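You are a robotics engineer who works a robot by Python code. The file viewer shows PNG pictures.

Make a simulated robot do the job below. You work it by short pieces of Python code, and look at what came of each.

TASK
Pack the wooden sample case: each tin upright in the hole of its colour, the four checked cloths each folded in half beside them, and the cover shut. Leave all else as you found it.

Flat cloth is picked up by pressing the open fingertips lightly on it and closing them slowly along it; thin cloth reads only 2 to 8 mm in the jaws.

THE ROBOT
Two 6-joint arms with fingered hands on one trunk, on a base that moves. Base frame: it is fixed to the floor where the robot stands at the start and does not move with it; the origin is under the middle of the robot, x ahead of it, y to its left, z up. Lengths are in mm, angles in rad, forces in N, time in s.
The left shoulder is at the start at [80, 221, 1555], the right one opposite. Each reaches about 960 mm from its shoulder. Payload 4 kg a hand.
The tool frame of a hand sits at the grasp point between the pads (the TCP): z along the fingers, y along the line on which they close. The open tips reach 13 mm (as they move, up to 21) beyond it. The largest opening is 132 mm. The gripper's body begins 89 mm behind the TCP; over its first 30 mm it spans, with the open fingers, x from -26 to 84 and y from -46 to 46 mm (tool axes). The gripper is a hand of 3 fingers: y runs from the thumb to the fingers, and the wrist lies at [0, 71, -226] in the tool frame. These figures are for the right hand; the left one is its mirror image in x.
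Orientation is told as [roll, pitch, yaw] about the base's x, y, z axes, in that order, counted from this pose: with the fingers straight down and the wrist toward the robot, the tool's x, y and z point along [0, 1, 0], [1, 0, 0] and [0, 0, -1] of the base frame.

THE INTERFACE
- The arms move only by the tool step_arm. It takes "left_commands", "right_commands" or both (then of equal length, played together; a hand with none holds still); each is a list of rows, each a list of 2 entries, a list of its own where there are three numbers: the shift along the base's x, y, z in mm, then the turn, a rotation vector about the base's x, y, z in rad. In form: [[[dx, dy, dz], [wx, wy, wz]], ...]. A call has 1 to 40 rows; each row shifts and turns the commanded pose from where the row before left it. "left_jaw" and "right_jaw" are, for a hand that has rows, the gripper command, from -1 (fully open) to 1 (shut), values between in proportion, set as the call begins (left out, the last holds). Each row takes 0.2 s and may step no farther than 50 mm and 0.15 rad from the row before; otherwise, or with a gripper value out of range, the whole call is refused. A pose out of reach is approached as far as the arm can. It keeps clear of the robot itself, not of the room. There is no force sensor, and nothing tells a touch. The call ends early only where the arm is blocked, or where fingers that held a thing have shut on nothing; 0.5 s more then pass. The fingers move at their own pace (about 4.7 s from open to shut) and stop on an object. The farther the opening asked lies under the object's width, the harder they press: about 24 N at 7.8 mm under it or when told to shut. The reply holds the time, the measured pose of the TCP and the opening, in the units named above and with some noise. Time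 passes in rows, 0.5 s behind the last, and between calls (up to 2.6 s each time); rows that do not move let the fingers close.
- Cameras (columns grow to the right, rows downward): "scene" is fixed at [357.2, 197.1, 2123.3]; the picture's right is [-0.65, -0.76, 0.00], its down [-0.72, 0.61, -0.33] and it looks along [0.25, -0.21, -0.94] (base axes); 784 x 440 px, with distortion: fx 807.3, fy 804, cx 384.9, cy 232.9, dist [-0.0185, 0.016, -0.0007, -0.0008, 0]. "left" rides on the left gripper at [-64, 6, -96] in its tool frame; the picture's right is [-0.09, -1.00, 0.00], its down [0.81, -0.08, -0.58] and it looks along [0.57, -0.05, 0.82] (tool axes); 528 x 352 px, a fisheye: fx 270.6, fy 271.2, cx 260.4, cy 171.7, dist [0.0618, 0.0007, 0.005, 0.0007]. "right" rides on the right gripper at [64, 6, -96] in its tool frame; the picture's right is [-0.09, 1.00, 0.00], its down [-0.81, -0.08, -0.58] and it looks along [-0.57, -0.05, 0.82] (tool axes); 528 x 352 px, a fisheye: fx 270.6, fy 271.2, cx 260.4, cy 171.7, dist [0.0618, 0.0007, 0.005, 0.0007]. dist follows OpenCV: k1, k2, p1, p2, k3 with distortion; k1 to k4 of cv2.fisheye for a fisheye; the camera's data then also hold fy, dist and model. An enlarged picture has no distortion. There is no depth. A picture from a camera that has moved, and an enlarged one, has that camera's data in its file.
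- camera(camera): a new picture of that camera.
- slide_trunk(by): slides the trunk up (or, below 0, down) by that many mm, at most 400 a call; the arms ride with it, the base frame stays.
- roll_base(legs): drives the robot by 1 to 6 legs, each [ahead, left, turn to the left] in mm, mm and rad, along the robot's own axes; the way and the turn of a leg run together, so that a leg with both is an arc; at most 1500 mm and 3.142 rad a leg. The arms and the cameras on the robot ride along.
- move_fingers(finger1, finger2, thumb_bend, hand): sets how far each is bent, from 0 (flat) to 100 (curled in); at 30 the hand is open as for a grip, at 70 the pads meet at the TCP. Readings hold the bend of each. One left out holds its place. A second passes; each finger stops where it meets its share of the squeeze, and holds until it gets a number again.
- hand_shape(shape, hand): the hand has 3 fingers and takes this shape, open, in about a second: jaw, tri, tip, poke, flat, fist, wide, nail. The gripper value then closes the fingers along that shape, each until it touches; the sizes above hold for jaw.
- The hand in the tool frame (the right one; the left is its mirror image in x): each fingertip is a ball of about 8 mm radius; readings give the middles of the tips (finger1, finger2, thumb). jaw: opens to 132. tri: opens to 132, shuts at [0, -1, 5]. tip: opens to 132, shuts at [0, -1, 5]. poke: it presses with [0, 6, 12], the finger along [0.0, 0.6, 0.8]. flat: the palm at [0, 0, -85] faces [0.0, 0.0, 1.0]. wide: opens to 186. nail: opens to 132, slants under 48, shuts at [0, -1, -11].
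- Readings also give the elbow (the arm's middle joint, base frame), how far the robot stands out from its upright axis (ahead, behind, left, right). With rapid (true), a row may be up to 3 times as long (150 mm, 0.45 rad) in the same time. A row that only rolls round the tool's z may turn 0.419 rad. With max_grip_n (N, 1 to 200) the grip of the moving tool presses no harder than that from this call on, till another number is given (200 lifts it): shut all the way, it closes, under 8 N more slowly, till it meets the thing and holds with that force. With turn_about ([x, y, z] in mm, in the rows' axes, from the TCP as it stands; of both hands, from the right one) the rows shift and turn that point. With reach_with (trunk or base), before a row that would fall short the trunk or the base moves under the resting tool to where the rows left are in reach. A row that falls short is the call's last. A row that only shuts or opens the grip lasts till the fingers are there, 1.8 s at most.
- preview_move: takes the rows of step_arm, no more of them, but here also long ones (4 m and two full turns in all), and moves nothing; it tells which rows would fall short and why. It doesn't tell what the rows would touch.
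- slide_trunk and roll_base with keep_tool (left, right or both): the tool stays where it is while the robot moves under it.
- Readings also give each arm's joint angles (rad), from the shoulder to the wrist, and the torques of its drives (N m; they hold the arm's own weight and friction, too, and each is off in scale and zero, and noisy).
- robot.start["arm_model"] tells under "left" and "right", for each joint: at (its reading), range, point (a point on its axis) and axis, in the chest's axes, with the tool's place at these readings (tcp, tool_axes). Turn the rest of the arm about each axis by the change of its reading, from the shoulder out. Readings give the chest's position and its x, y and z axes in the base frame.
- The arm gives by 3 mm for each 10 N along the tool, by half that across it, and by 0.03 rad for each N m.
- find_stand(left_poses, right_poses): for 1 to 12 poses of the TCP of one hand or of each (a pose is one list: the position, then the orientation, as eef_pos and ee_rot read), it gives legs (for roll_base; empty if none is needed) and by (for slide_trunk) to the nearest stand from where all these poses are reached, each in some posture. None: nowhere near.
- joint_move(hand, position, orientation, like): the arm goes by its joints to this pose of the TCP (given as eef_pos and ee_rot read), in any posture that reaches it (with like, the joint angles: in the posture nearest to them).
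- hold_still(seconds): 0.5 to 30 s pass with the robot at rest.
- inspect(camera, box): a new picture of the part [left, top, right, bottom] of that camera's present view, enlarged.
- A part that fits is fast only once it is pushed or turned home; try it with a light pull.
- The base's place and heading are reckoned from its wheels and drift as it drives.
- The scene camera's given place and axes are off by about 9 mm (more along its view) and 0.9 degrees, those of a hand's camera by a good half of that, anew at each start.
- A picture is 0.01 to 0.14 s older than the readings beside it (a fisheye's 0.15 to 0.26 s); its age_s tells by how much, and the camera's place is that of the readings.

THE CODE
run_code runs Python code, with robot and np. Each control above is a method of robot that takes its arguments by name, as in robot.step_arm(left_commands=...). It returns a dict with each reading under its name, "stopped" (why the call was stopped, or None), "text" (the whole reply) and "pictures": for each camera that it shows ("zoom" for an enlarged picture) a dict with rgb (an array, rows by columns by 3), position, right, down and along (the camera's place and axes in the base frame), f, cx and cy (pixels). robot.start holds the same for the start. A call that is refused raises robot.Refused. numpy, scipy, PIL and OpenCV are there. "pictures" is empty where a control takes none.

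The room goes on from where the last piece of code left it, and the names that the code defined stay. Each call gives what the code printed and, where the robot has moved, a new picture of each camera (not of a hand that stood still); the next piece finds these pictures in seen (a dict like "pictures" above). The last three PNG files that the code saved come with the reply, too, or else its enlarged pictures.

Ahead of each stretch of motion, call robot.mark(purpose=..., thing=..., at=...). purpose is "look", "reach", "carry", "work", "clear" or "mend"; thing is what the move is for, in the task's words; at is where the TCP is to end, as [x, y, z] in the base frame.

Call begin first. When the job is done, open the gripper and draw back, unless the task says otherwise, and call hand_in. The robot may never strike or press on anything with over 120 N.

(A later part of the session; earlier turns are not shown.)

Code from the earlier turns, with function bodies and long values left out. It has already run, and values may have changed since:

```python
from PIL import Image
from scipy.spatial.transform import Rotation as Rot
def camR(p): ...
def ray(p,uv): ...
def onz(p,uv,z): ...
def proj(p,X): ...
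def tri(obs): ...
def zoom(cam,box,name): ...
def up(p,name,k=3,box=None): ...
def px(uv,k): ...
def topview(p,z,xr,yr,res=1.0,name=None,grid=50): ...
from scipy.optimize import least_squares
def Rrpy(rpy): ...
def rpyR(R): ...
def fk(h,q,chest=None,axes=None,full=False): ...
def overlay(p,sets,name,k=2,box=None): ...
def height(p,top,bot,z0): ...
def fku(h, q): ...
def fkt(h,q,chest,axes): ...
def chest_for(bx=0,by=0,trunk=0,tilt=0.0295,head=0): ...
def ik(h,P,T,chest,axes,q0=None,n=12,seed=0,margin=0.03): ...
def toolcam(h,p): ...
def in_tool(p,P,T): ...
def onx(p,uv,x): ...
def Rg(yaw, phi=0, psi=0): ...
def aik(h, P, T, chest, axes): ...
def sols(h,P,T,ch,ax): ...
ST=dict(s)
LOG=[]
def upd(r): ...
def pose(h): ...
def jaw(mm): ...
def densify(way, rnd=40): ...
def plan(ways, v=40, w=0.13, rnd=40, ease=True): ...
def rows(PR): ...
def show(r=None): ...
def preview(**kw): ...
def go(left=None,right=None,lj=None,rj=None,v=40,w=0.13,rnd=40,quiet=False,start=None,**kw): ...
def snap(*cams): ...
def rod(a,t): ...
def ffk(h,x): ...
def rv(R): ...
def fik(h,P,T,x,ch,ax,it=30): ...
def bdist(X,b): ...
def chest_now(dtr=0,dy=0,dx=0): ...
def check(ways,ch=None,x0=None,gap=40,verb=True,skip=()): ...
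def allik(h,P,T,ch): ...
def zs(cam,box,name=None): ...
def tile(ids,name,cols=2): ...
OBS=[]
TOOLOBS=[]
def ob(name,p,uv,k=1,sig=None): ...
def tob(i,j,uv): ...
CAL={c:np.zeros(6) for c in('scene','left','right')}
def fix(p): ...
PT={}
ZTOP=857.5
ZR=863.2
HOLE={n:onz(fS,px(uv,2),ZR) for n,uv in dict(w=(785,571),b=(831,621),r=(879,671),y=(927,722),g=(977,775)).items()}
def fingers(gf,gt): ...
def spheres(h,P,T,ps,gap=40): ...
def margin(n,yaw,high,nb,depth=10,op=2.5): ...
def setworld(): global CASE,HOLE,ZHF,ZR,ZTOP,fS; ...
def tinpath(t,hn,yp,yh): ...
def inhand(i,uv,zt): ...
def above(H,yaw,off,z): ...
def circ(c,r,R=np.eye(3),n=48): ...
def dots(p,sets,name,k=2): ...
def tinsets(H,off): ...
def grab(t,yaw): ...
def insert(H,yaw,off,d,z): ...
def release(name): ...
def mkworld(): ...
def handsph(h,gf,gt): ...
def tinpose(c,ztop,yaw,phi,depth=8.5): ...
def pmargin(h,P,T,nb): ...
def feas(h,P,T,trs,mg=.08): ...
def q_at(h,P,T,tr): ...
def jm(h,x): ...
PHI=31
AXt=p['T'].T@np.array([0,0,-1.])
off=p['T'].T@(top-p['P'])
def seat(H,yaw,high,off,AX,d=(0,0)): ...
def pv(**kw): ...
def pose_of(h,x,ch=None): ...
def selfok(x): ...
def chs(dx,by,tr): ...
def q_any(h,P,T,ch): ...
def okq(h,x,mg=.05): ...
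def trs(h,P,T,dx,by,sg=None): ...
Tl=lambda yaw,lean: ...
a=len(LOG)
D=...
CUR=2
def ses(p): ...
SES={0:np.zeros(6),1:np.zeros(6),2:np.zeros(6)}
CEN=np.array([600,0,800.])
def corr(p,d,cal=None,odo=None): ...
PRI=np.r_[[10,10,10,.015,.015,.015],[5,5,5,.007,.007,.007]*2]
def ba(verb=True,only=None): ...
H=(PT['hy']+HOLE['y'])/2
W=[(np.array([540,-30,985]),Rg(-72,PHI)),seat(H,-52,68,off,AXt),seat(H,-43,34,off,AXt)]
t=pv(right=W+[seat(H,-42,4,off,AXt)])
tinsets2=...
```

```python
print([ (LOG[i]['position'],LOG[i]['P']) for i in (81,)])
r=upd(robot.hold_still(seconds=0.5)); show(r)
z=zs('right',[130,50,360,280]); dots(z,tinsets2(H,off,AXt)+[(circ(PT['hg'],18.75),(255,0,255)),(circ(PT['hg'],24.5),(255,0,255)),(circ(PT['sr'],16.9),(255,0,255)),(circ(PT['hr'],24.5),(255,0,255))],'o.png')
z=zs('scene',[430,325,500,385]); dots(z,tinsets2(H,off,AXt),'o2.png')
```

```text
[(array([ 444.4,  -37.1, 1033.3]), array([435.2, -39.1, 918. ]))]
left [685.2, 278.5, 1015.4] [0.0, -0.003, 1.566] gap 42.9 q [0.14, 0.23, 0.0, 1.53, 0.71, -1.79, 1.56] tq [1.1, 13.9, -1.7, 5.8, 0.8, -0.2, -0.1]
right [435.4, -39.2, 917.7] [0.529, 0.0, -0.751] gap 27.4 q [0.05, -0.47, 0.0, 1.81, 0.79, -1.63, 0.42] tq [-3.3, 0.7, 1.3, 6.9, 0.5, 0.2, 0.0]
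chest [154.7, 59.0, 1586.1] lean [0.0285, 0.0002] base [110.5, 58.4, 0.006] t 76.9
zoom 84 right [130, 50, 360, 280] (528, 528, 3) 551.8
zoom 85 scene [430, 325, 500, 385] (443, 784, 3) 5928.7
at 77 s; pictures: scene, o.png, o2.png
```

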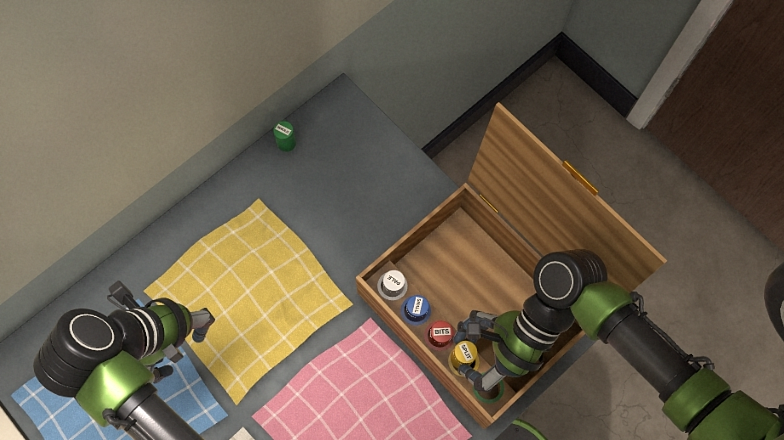

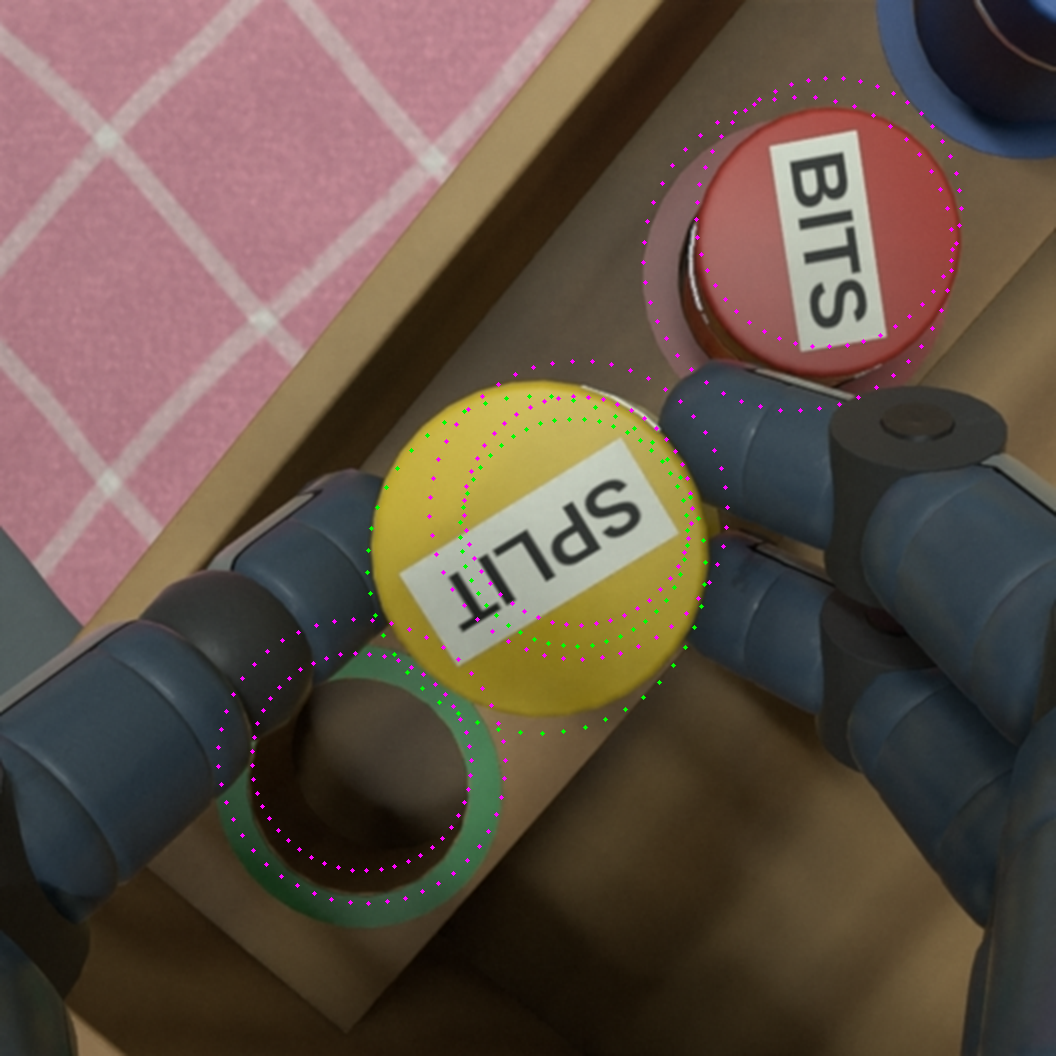

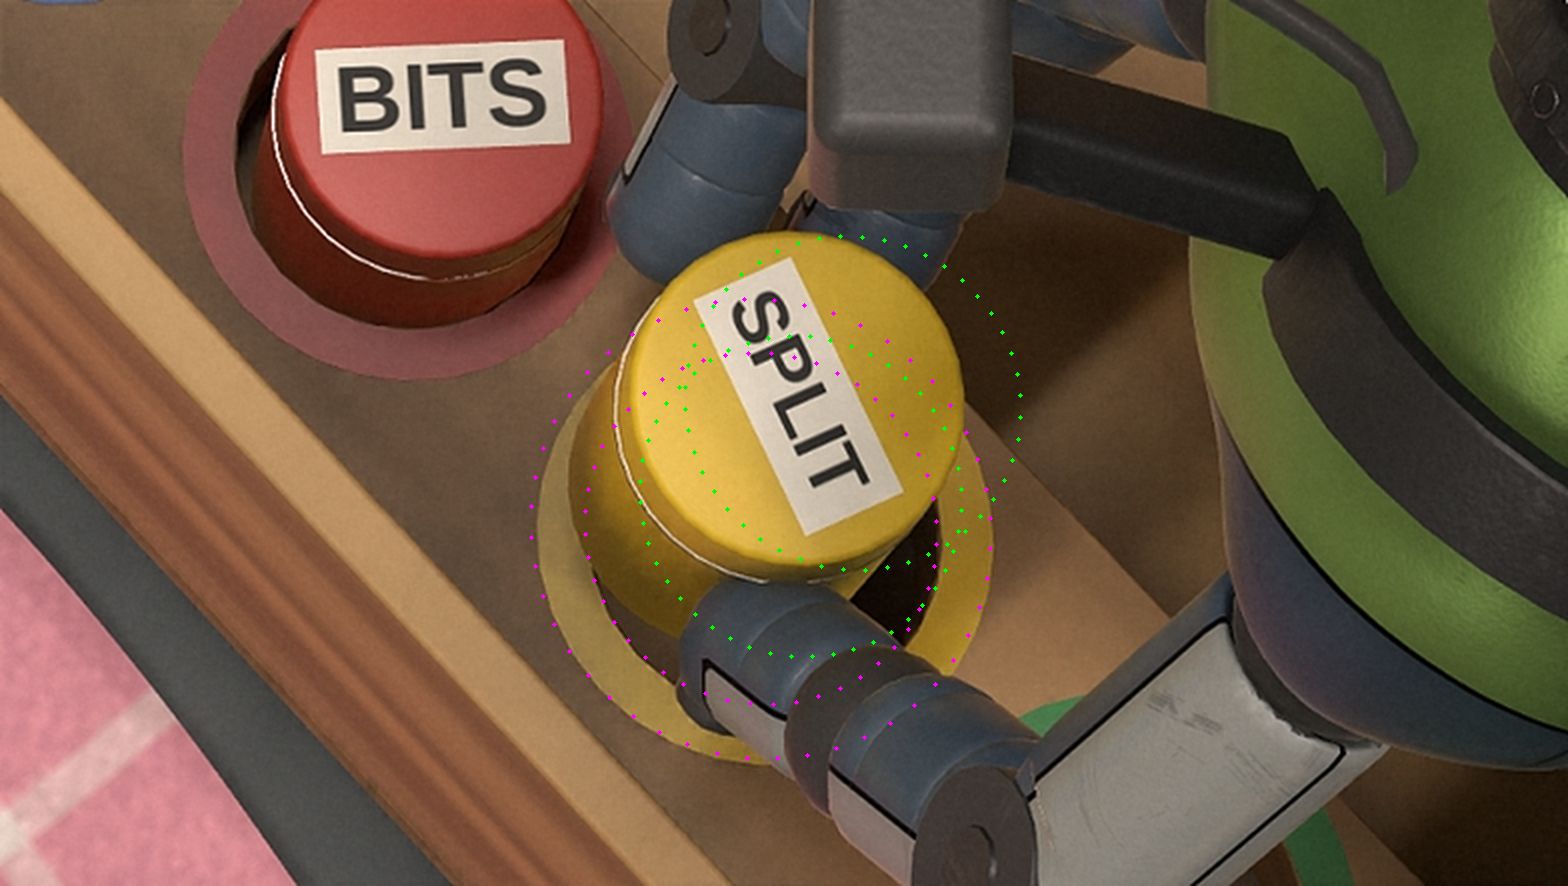

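```python
P,T=pose('right'); f=fix(LOG[85])
ztop=(P+T@off)[2]
top=onz(f,px((798,396),2),ztop); bot=onz(f,px((729,486),2),ztop-54); Hs=onz(f,px((765,532),2),ZR)
fh=fix(LOG[84]); E=np.mean([PT['hg']-onz(fh,px((360,784),2),ZR),PT['sr']-onz(fh,px((828,241),2),PT['sr'][2])],0); E[2]=0
print(top,bot,Hs,H,'E',E,'top by hand cam',onz(fh,px((539,550),2),ztop)+E)
off=T.T@(top-E-P); AXt=T.T@((bot-top)/np.linalg.norm(bot-top)); print(off,AXt.round(3))
He=Hs-E
Pw,Tw=seat(He,-42,25,off,AXt); print(Pw-P)
go(right=[(Pw,Tw)],v=5)
z=zs('scene',[430,325,500,385]); s_=tinsets2(H,off,AXt); dots(z,s_[:2]+[(a+E,c) for a,c in s_[2:]],'o2.png')
```

```text
[441.58 -33.44 934.13] [442.95 -32.14 880.13] [438.05 -35.16 862.26] [438.7  -35.09 862.27] E [2.65 2.41 0.  ] top by hand cam [441.69 -33.96 934.13]
[ 12.48   0.3  -11.73] [-0.47  0.    0.88]
[ -3.87  -2.19 -12.55]
left [684.8, 278.5, 1015.4] [0.0, -0.003, 1.566] gap 42.9 q [0.14, 0.23, 0.0, 1.53, 0.71, -1.79, 1.56] tq [0.7, 14.2, -1.4, 5.8, 0.8, -0.0, -0.1]
right [430.8, -40.6, 904.7] [0.496, 0.0, -0.737] gap 28.2 q [0.03, -0.46, 0.0, 1.78, 0.77, -1.63, 0.43] tq [-2.4, 2.0, -0.1, 6.5, 0.3, 0.2, 0.2]
chest [154.4, 59.0, 1586.1] lean [0.0283, 0.0002] base [110.5, 58.4, 0.006] t 78.8
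 err right [-0.7  0.8 -0.5] [-0.0, -0.003, -0.004] rows 4
zoom 86 scene [430, 325, 500, 385] (443, 784, 3) 5928.7
at 79 s; pictures: scene, right, o2.png
```

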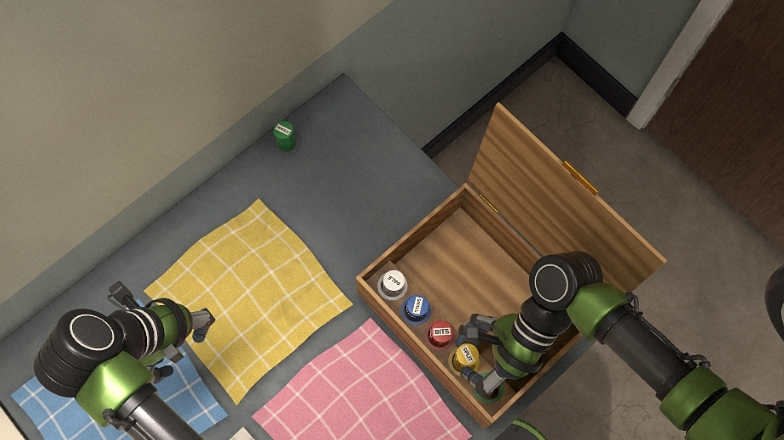

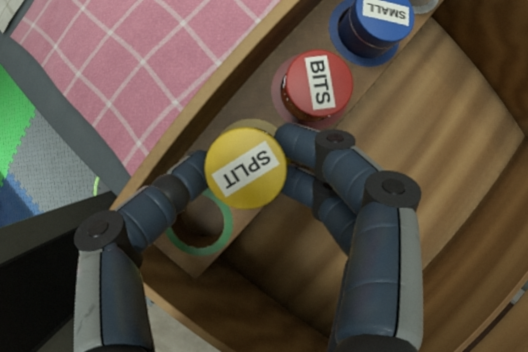

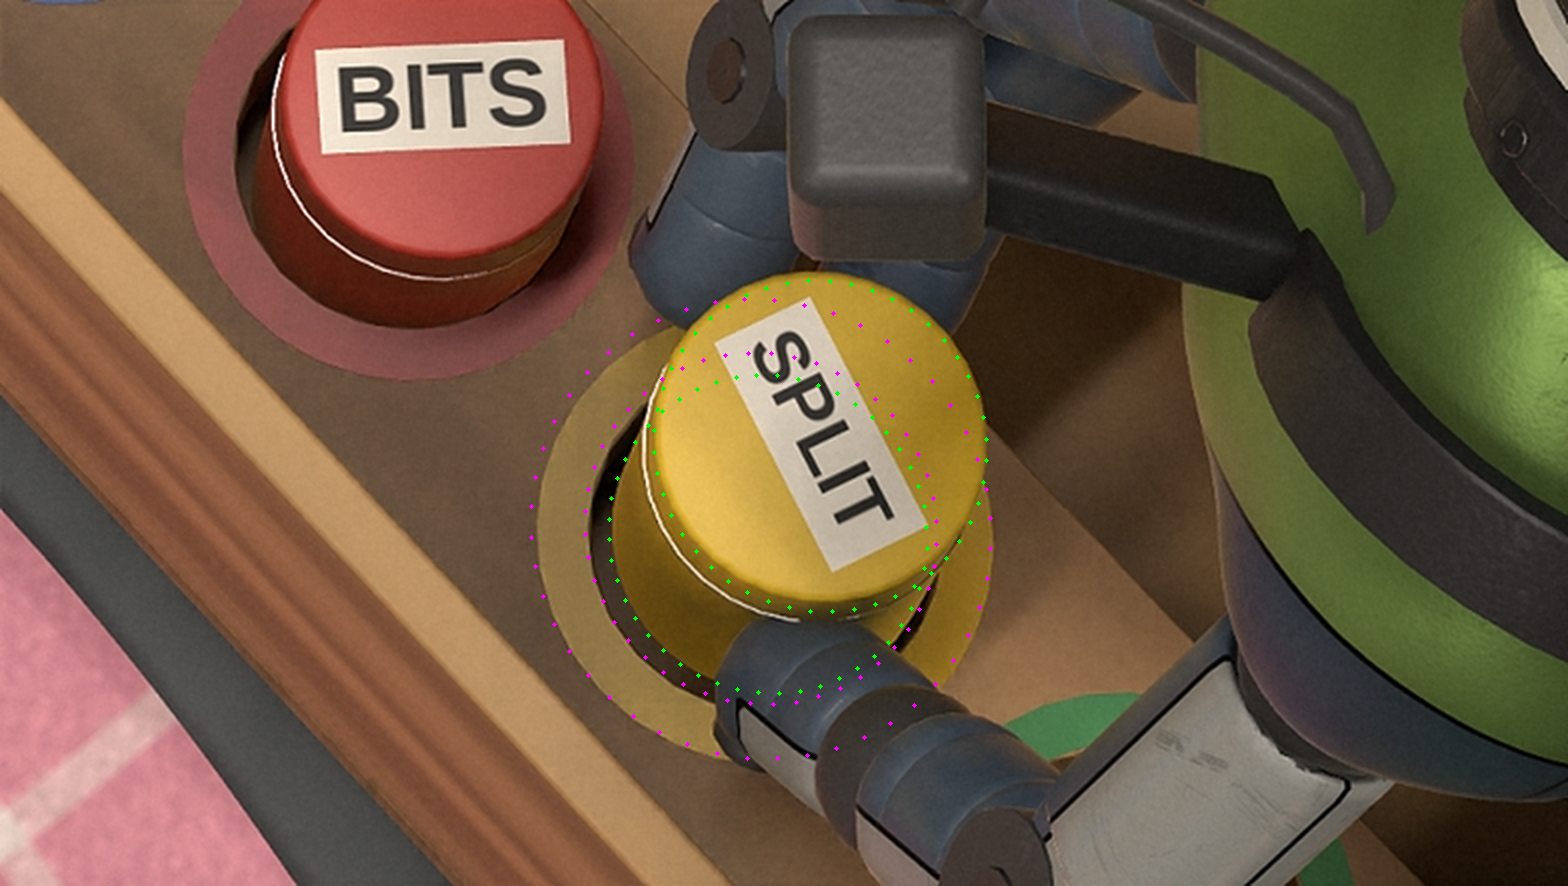

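```python
Pw,Tw=seat(He,-42,3,off,AXt)
go(right=[(Pw,Tw)],v=7); print(ST['right_fingertips'],ST['right_bend'])
assert abs(pose('right')[0][2]-Pw[2])<2
z=zs('scene',[430,325,500,385],'z1.png')
P0,T0=pose('right'); robot.mark(purpose='clear',thing='yellow tin',at=[float(P0[0]),float(P0[1]),float(P0[2]+40)])
r=upd(robot.move_fingers(finger1=60,finger2=59,hand='right')); print(ST['right_fingertips'],ST['right_finger_gap'])
z=zs('scene',[430,325,500,385],'z2.png'); z=zs('right',[130,50,360,280],'z3.png')
```

```text
left [684.8, 278.5, 1015.3] [0.0, -0.003, 1.566] gap 42.9 q [0.14, 0.23, 0.0, 1.53, 0.71, -1.79, 1.56] tq [0.9, 13.9, -1.5, 5.7, 0.9, -0.0, -0.1]
right [431.8, -41.1, 882.9] [0.494, 0.002, -0.728] gap 28.2 q [0.04, -0.43, 0.0, 1.69, 0.76, -1.6, 0.38] tq [-1.8, 2.5, 0.2, 6.4, 0.4, 0.2, -0.0]
chest [154.6, 59.0, 1586.1] lean [0.0284, 0.0002] base [110.5, 58.4, 0.006] t 80.1
 err right [ 0.3  0.3 -0.3] [-0.0, 0.0, 0.005] rows 5
[[12.4, 21.3, 4.5], [-12.3, 21.2, 4.2], [0.4, -21.5, 4.3]] [62.0, 62.0, 61.0]
zoom 87 scene [430, 325, 500, 385] (443, 784, 3) 5928.7
[[11.5, 24.1, 4.5], [-11.6, 26.5, 4.9], [0.0, -22.4, 3.4]] 34.3
zoom 88 scene [430, 325, 500, 385] (443, 784, 3) 5928.7
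zoom 89 right [130, 50, 360, 280] (528, 528, 3) 551.8
at 81 s; pictures: scene, right, z1.png, z2.png, z3.png
```

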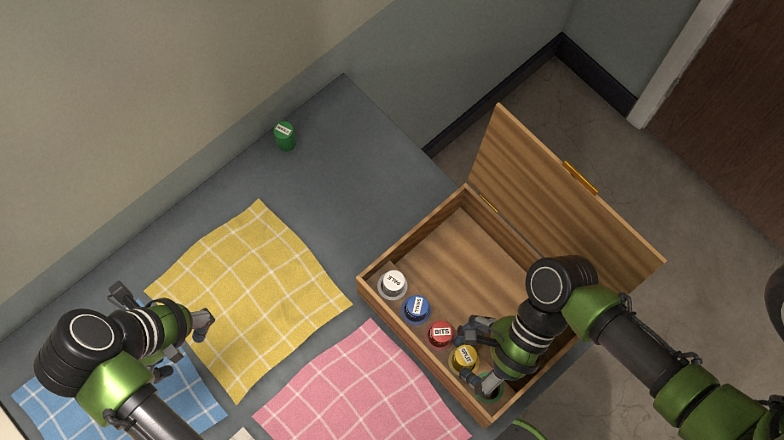

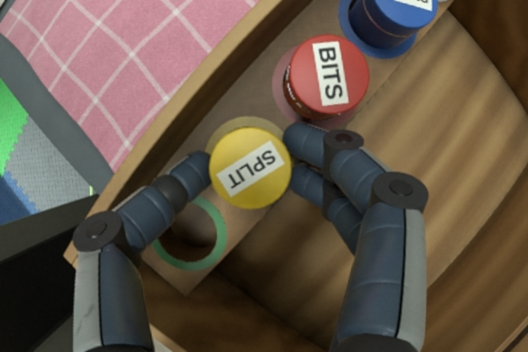

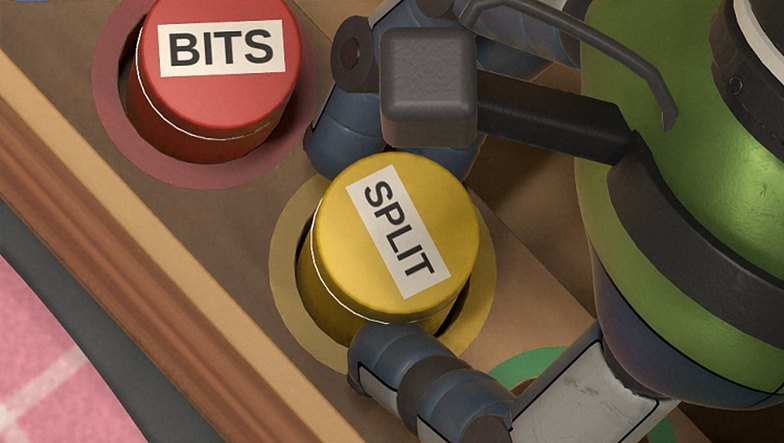

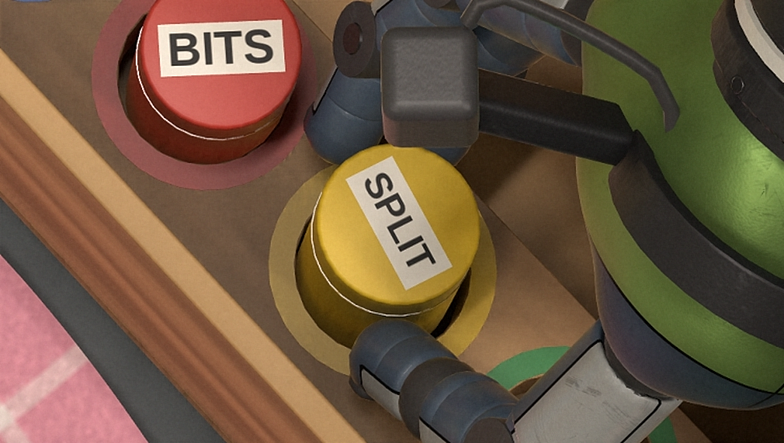

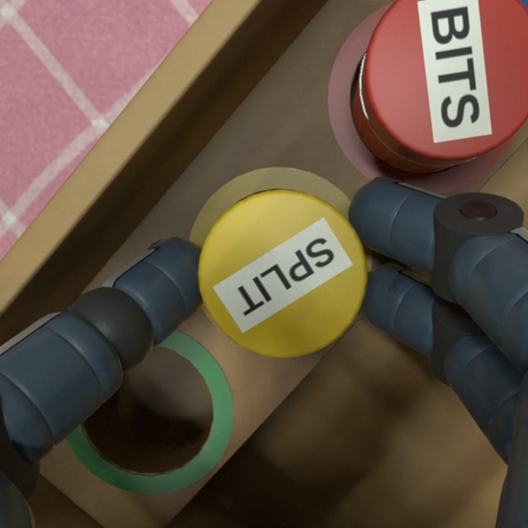

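```python
r=upd(robot.move_fingers(finger1=59,finger2=58,thumb_bend=60,hand='right')); print(ST['right_fingertips'],ST['right_finger_gap'])
go(right=[(P0+[0,0,42],T0)],v=15); z=zs('right',[130,50,360,280],'z1.png'); z2=zs('scene',[430,325,500,385],'z2.png')
```

```text
[[12.3, 26.5, 5.5], [-11.5, 29.0, 4.8], [0.1, -26.1, 4.1]] 38.2
left [684.9, 278.5, 1015.5] [0.0, -0.003, 1.566] gap 42.9 q [0.14, 0.23, 0.0, 1.53, 0.71, -1.79, 1.56] tq [1.2, 14.9, -1.6, 5.8, 0.8, -0.1, -0.1]
right [432.4, -41.1, 925.0] [0.494, 0.002, -0.728] gap 38.2 q [0.04, -0.47, 0.0, 1.84, 0.77, -1.68, 0.46] tq [-1.3, 0.0, 0.2, 7.0, 0.3, 0.2, 0.0]
chest [154.5, 59.0, 1586.1] lean [0.0284, 0.0002] base [110.5, 58.4, 0.006] t 83.4
 err right [0.6 0.  0.1] [0.0, 0.0, 0.0] rows 4
zoom 90 right [130, 50, 360, 280] (528, 528, 3) 551.8
zoom 91 scene [430, 325, 500, 385] (443, 784, 3) 5928.7
at 83 s; pictures: scene, right, z1.png, z2.png
```

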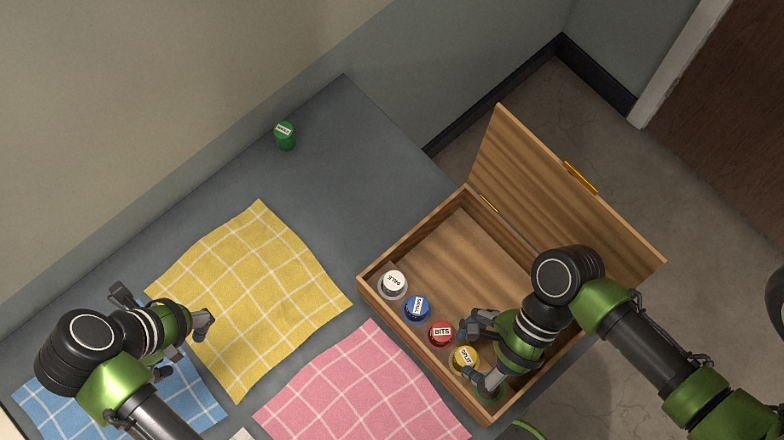

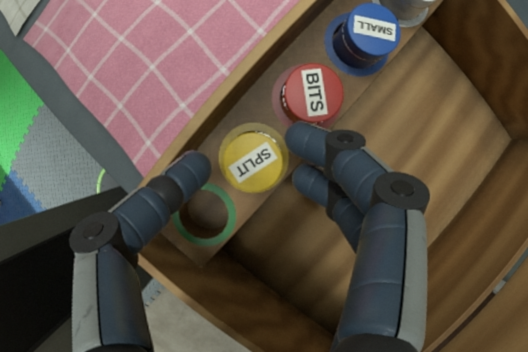

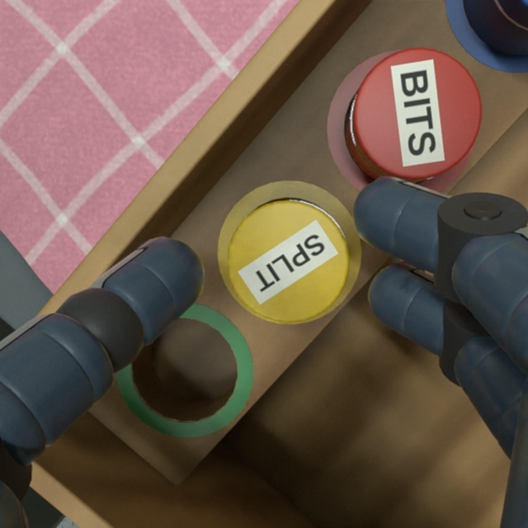

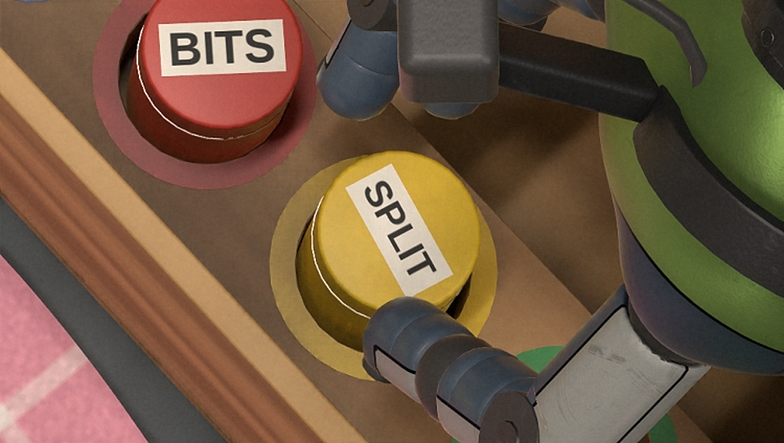

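```python
for p in LOG[81:]: p['ses']=3
SES[3]=np.zeros(6); CUR=3
def ses(p):
    if 'ses' not in p: b=p['base']; p['ses']=0 if b[0]<50 else (1 if b[1]>100 else CUR)
    return p['ses']
for p in LOG[67:81]: p['ses']=2
D={'hg':[(84,px((360,784),2)),(90,(186,371))],'sr':[(84,px((828,241),2)),(90,(418,113))],'hy':[(90,(290,252)),(85,px((765,532),2))],'sy':[(90,(289,262)),(91,(400,231))]}
for n,l in D.items():
    for p,uv in l: ob(n,p,uv)
snap('left'); up(LOG[-1],'l.png',2)
ba(only='ths'); ZT=PT['kFLb'][2]; setworld()
Pg,Tg=tinpose(PT['tg'],ZTOP,-114,PHI,6.5)
for d in (-140,-160,-180): print(d,q_any('right',Pg,Tg,chest_now(d)))
```

```text
pic 92 left
scene [-1.5  0.5 -0.3] [0.09 0.57 0.37]
left [-0.   4.1 -3.7] [ 0.02  0.05 -0.06]
right [ 8.8  7.2 -6.8] [ 0.24 -0.32 -0.63]
ses 0 [ 1.7  4.7 -0. ] [-0.    0.    0.08]
ses 1 [ 0.8  1.8 -0.1] [ 0.01  0.02 -0.07]
ses 2 [-3.  -3.   0.2] [-0.   -0.01 -0.06]
rms 0.82 tool [1.7 1.1 1.2 1.  0.7 0.8 1.6 0.9 0.6]
bad [('tW', 'right', 3.6)]
hb [544.5 -33.  862.5] [1.  1.  1.2] | hg [379.3 -40.1 862.6] [0.8 0.8 1.2] | hgA [ 618.5 -231.3  901.2] [1.3 1.3 1.4] | hgB [ 578.1 -232.8  901.6] [1.3 1.2 1.4] | hr [489.6 -35.7 862.5] [1.1 0.9 1.2] | hw [599.7 -30.9 862.7] [0.9 1.1 1.2] | hy [435.  -37.8 862.6] [0.8 0.8 1.2] | sb [543.5 -34.5 896.2] [1.  1.  1.5] | sr [488.8 -35.9 897.2] [0.7 0.7 1.3] | sw [599.1 -32.  896.7] [1.  1.1 1.4] | sy [436.  -39.2 896.1] [0.8 0.8 3.8] | tW [ 811.5 -180.6  857.4] [1.4 2.  1.1] | tb [ 871.2 -188.8  857.1] [1.4 2.2 1.1] | tg [936.  -66.6 857.2] [1.3 2.5 1.1] | tr [714.  -59.3 857.1] [1.  1.5 1.1] | tw [ 764.5 -194.2  857.2] [1.5 1.8 1.1] | ty [930.2 181.1 857.2] [1.6 2.5 1.1] | 
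-140 [-0.13  0.66  0.69  0.62 -0.62  1.54]
-160 [-0.13  0.63  0.8   0.56 -0.69  1.62]
-180 [-0.13  0.61  0.9   0.52 -0.75  1.67]
at 83 s; pictures: l.png
```

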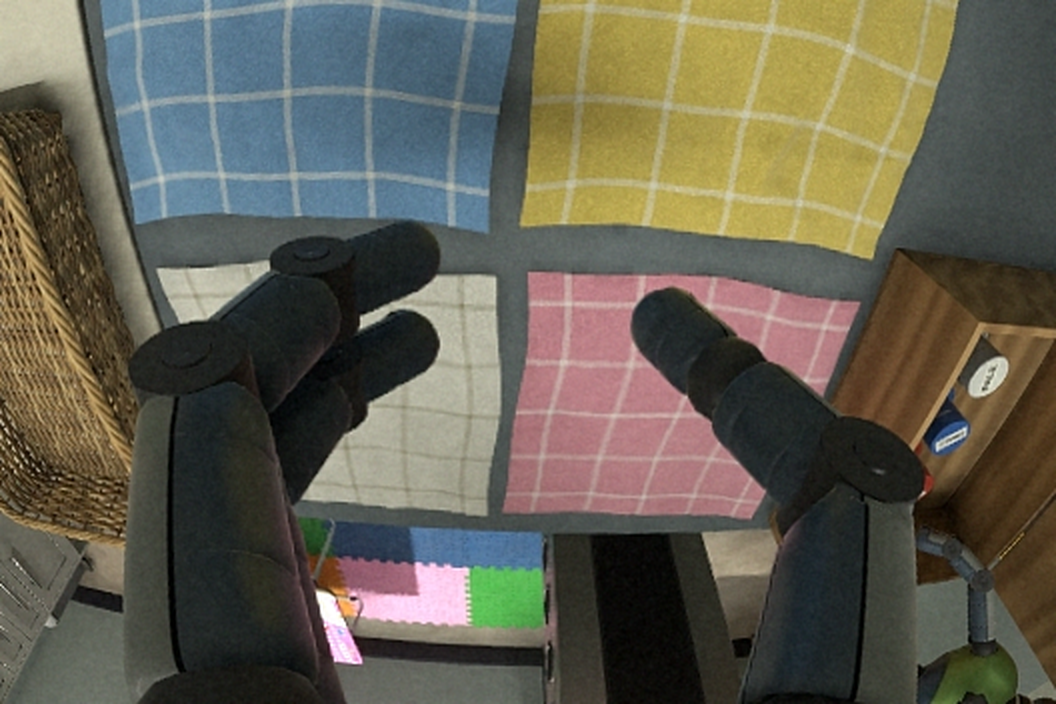

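```python
P0,T0=pose('right')
W=[(P0+[25,0,35],Rg(-50,29)),([700,-50,1010],Rg(-88,PHI)),(Pg-Tg[:,2]*50+[0,0,140],Tg)]
check({'right':[pose('right')]+W},gap=50); t=pv(right=W); print(t)
assert 'every row' in t
robot.mark(purpose='reach',thing='green tin',at=[float(v) for v in Pg])
go(right=W,rj=50,quiet=True)
r=upd(robot.slide_trunk(by=-140)); show(r)
r=upd(robot.hold_still(seconds=0.5)); show(r)
z=zs('right',[170,60,350,240]); dots(z,[(circ(PT['tg'],16.9),(255,0,255))],'o.png',2)
```

```text
right n 14 ikerr 0.0 margin(j,row) (0.35, 5, 1) step 0.16 end [-0.16, 0.51, 1.07, 0.46, -0.8, 1.76] {'wallL': (16, 48, 0), 'room': (39, 48, 14)}
every row is in reach
left [682.7, 278.0, 874.0] [0.002, -0.003, 1.566] gap 42.9 q [0.14, 0.23, 0.0, 1.52, 0.71, -1.79, 1.56] tq [1.2, 15.0, -1.7, 5.0, 0.9, 0.1, -0.1]
right [907.1, -54.8, 886.3] [0.536, -0.004, -1.993] gap 50.2 q [-0.16, 0.51, 0.0, 1.06, 0.46, -0.8, 1.76] tq [-2.6, 19.4, 0.2, 8.1, 0.0, 1.1, -0.0]
chest [152.3, 59.2, 1446.1] lean [0.0296, 0.0004] base [110.5, 58.4, 0.006] t 89.3
left [683.1, 278.1, 873.9] [0.0, -0.003, 1.566] gap 42.9 q [0.14, 0.23, 0.0, 1.52, 0.71, -1.79, 1.56] tq [1.1, 13.6, -1.6, 5.7, 0.8, -0.0, -0.1]
right [907.6, -54.9, 886.5] [0.536, -0.004, -1.993] gap 50.2 q [-0.16, 0.51, 0.0, 1.06, 0.46, -0.8, 1.76] tq [-2.9, 18.7, -0.2, 8.6, -0.0, 1.0, 0.1]
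chest [152.5, 59.3, 1446.1] lean [0.0298, 0.0004] base [110.5, 58.4, 0.006] t 89.8
zoom 93 right [170, 60, 350, 240] (528, 528, 3) 732.7
at 90 s; pictures: scene, right, left, o.png
```

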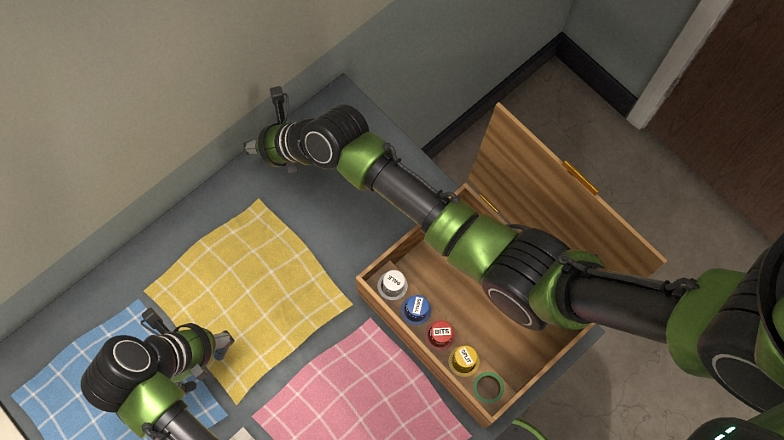

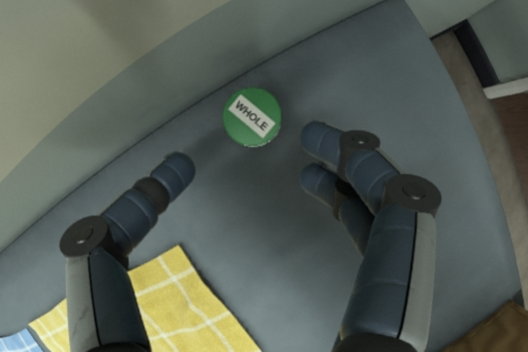

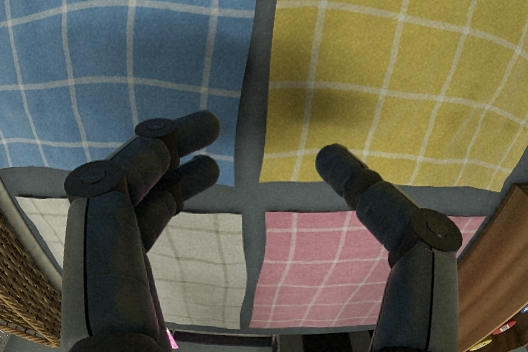

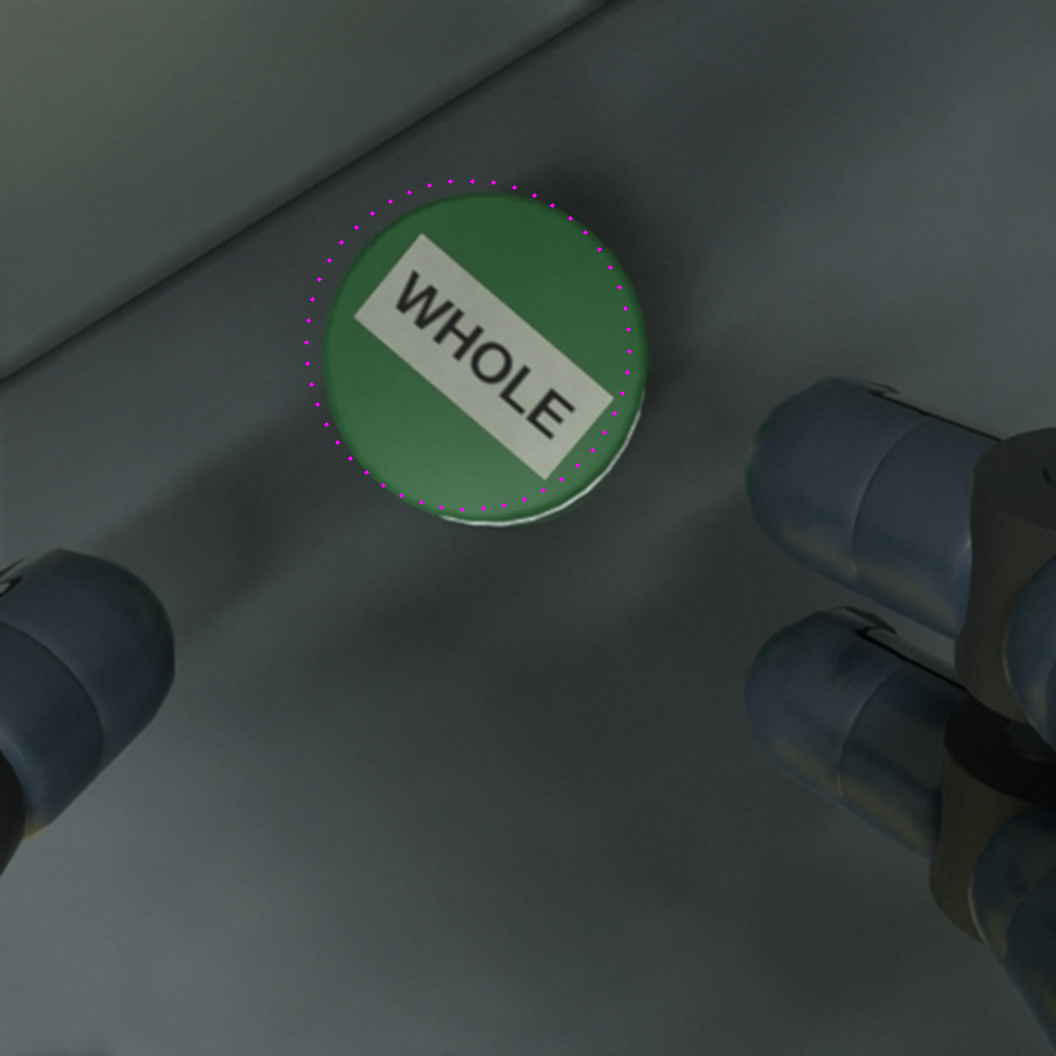

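```python
t=onz(fix(LOG[93]),px((484,356),2),ZTOP); print(t)
Pg,Tg=tinpose(t,ZTOP,-114,PHI,7)
go(right=[(Pg,Tg)],v=12)
e=pose('right')[0]-Pg
if np.linalg.norm(e)>1.8:
    r=upd(robot.hold_still(seconds=0.5)); e=pose('right')[0]-Pg; print('after wait',e)
    if np.linalg.norm(e)>1.8: go(right=[(Pg,Tg)],v=5)
z0=zs('right',[190,100,320,230]); dots(z0,[(circ(t,16.9),(255,0,255))],'o.png',1)
r=upd(robot.step_arm(right_commands=[[[0,0,0],[0,0,0]]],right_jaw=1,max_grip_n=12)); show(r); print(ST['right_fingertips'])
z=zs('right',[190,100,320,230]); dots(z,[(circ(t,16.9),(255,0,255))],'o2.png',1)
```

```text
[934.27 -67.69 857.1 ]
left [682.7, 278.0, 873.6] [0.0, -0.003, 1.566] gap 42.9 q [0.14, 0.23, 0.0, 1.52, 0.71, -1.79, 1.56] tq [0.6, 14.3, -1.3, 5.0, 0.8, 0.0, -0.1]
right [927.0, -64.6, 855.1] [0.539, 0.003, -1.983] gap 50.2 q [-0.13, 0.6, 0.0, 0.81, 0.59, -0.67, 1.59] tq [-2.6, 22.2, 0.7, 6.5, -0.0, 1.0, -0.0]
chest [152.5, 59.2, 1446.1] lean [0.0298, 0.0004] base [110.5, 58.4, 0.006] t 91.2
 err right [-5.4  1.7  7.3] [0.004, 0.001, 0.007] rows 5
after wait [-4.86  1.99  7.72]
left [683.4, 278.2, 873.9] [0.0, -0.003, 1.566] gap 42.9 q [0.14, 0.23, 0.0, 1.52, 0.71, -1.79, 1.56] tq [1.1, 14.3, -1.2, 5.7, 0.7, -0.0, -0.1]
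right [927.3, -64.9, 855.1] [0.541, 0.005, -1.981] gap 50.2 q [-0.13, 0.6, 0.0, 0.81, 0.59, -0.67, 1.58] tq [-2.8, 22.3, -0.6, 7.1, 0.0, 0.8, -0.1]
chest [152.7, 59.2, 1446.1] lean [0.0299, 0.0004] base [110.5, 58.4, 0.006] t 92.6
 err right [-5.1  1.4  7.3] [0.005, -0.002, 0.009] rows 3
zoom 94 right [190, 100, 320, 230] (528, 528, 3) 1060.3
left [683.4, 278.2, 873.9] [0.0, -0.003, 1.566] gap 42.9 q [0.14, 0.23, 0.0, 1.52, 0.71, -1.79, 1.56] tq [0.8, 13.6, -1.7, 5.5, 0.9, -0.0, -0.1]
right [927.6, -64.9, 855.5] [0.539, 0.005, -1.981] gap 26.3 q [-0.13, 0.61, 0.0, 0.81, 0.59, -0.67, 1.58] tq [-2.1, 20.2, 0.2, 7.8, -0.0, 0.8, -0.0]
chest [152.7, 59.2, 1446.1] lean [0.0299, 0.0004] base [110.5, 58.4, 0.006] t 94.6
[[12.6, 23.0, 5.0], [-11.8, 18.5, 4.7], [0.8, -21.8, 3.7]]
zoom 95 right [190, 100, 320, 230] (528, 528, 3) 1060.3
at 95 s; pictures: scene, right, o.png, o2.png
```

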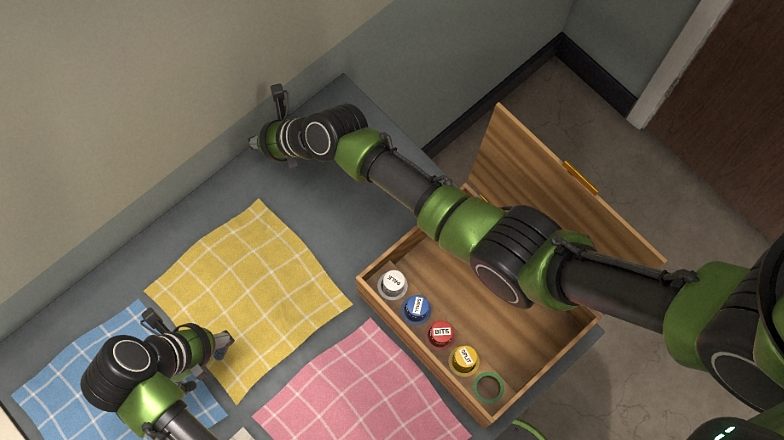

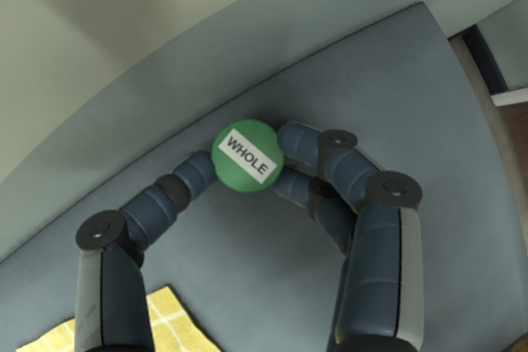

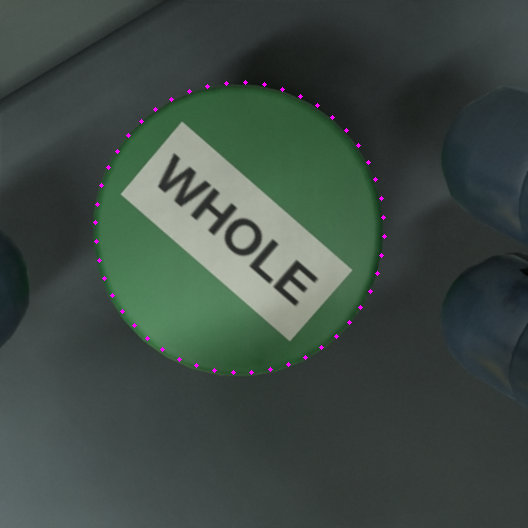

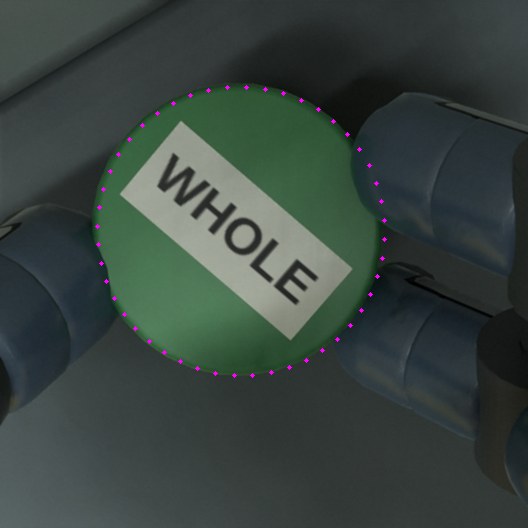

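```python
print(r['text'][:120]); print(preview(right=[(Pg,Tg)])); print(ST['right_elbow'])
z=zs('scene',[230,70,360,190],'z1.png')
```

```text
t: 94.6
left_eef_pos: [683.4, 278.2, 873.9]
left_ee_rot: [0.0, -0.003, 1.566]
left_finger_gap: 42.9
left_shape: jaw
left
right hand would fall short: row 1 (row 1: the arm is stretched; short by 9.0 mm and 0.0 rad; the last pose is in reach with the trunk moved by -150.0 mm; with reach_with the robot looks for a place from which the rows are in reach)
right fingertips at the last pose, as now bent (base frame): [[935.0, -92.0, 855.0], [919.0, -80.0, 842.0], [944.0, -47.0, 849.0]]
[432.0, -129.0, 1156.0]
zoom 96 scene [230, 70, 360, 190] (443, 784, 3) 2968.5
at 95 s; pictures: scene, z1.png
```

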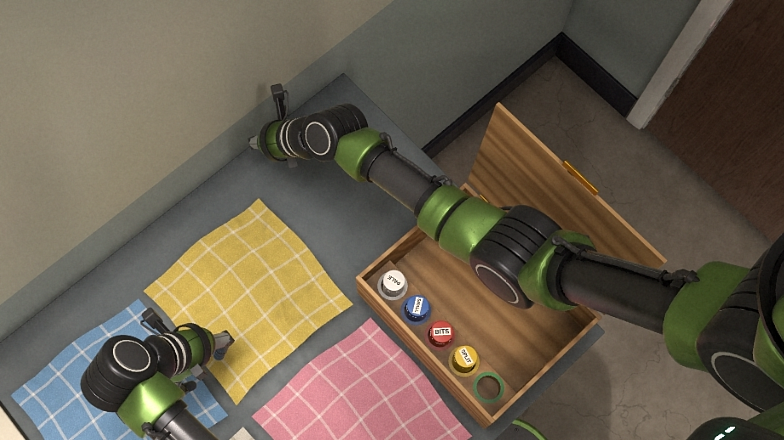

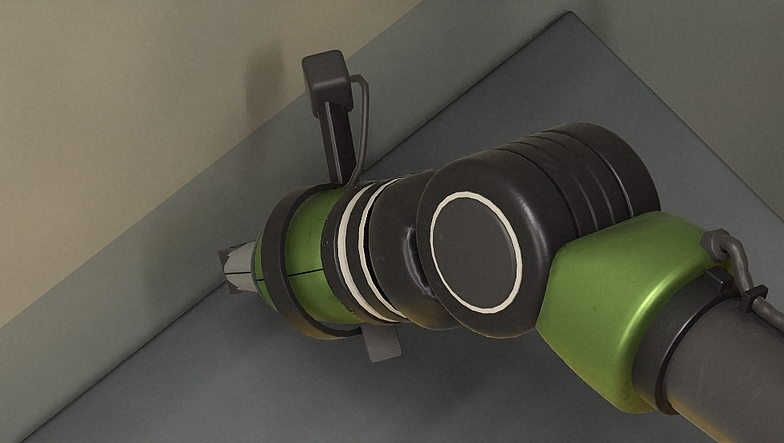

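```python
robot.mark(purpose='mend',thing='green tin',at=[float(v) for v in Pg])
r=upd(robot.step_arm(right_commands=[[[0,0,0],[0,0,0]]],right_jaw=jaw(44)))
r=upd(robot.slide_trunk(by=-30,keep_tool='right')); show(r)
z=zs('right',[190,100,320,230]); dots(z,[(circ(t,16.9),(255,0,255))],'o0.png',1)
go(right=[(Pg,Tg)],v=4)
e=pose('right')[0]-Pg
if np.linalg.norm(e)>1.8:
    r=upd(robot.hold_still(seconds=0.5)); e=pose('right')[0]-Pg; print('after wait',e)
z0=zs('right',[190,100,320,230]); dots(z0,[(circ(t,16.9),(255,0,255))],'o.png',1)
if np.linalg.norm(e)<2.5:
    r=upd(robot.step_arm(right_commands=[[[0,0,0],[0,0,0]]],right_jaw=1,max_grip_n=12)); show(r); print(ST['right_fingertips'])
    z=zs('right',[190,100,320,230]); dots(z,[(circ(t,16.9),(255,0,255))],'o2.png',1)
```

```text
left [683.9, 278.8, 844.9] [-0.004, -0.004, 1.566] gap 42.9 q [0.14, 0.24, 0.0, 1.52, 0.71, -1.79, 1.56] tq [1.3, 14.0, -1.4, 5.7, 0.8, 0.1, -0.2]
right [927.0, -64.6, 858.0] [0.544, 0.002, -1.99] gap 43.2 q [-0.14, 0.57, 0.0, 0.96, 0.5, -0.77, 1.7] tq [-1.7, 20.6, 1.2, 7.8, 0.1, 0.9, -0.0]
chest [151.6, 59.2, 1415.7] lean [0.0298, 0.0004] base [110.5, 58.4, 0.006] t 97.3
zoom 97 right [190, 100, 320, 230] (528, 528, 3) 1060.3
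left [683.9, 278.7, 844.7] [-0.004, -0.004, 1.566] gap 42.9 q [0.14, 0.24, 0.0, 1.52, 0.71, -1.79, 1.56] tq [0.9, 13.7, -1.4, 5.8, 0.8, -0.0, -0.0]
right [934.1, -66.0, 850.6] [0.539, 0.0, -1.99] gap 43.2 q [-0.13, 0.61, 0.0, 0.88, 0.53, -0.74, 1.66] tq [-1.8, 23.0, 0.1, 7.5, -0.0, 0.8, 0.1]
chest [151.8, 59.2, 1415.7] lean [0.0299, 0.0004] base [110.5, 58.4, 0.006] t 99.3
 err right [1.7 0.3 2.8] [0.001, 0.002, -0.0] rows 4
after wait [1.94 0.29 3.12]
zoom 98 right [190, 100, 320, 230] (528, 528, 3) 1060.3
at 100 s; pictures: scene, right, left, o0.png, o.png
```

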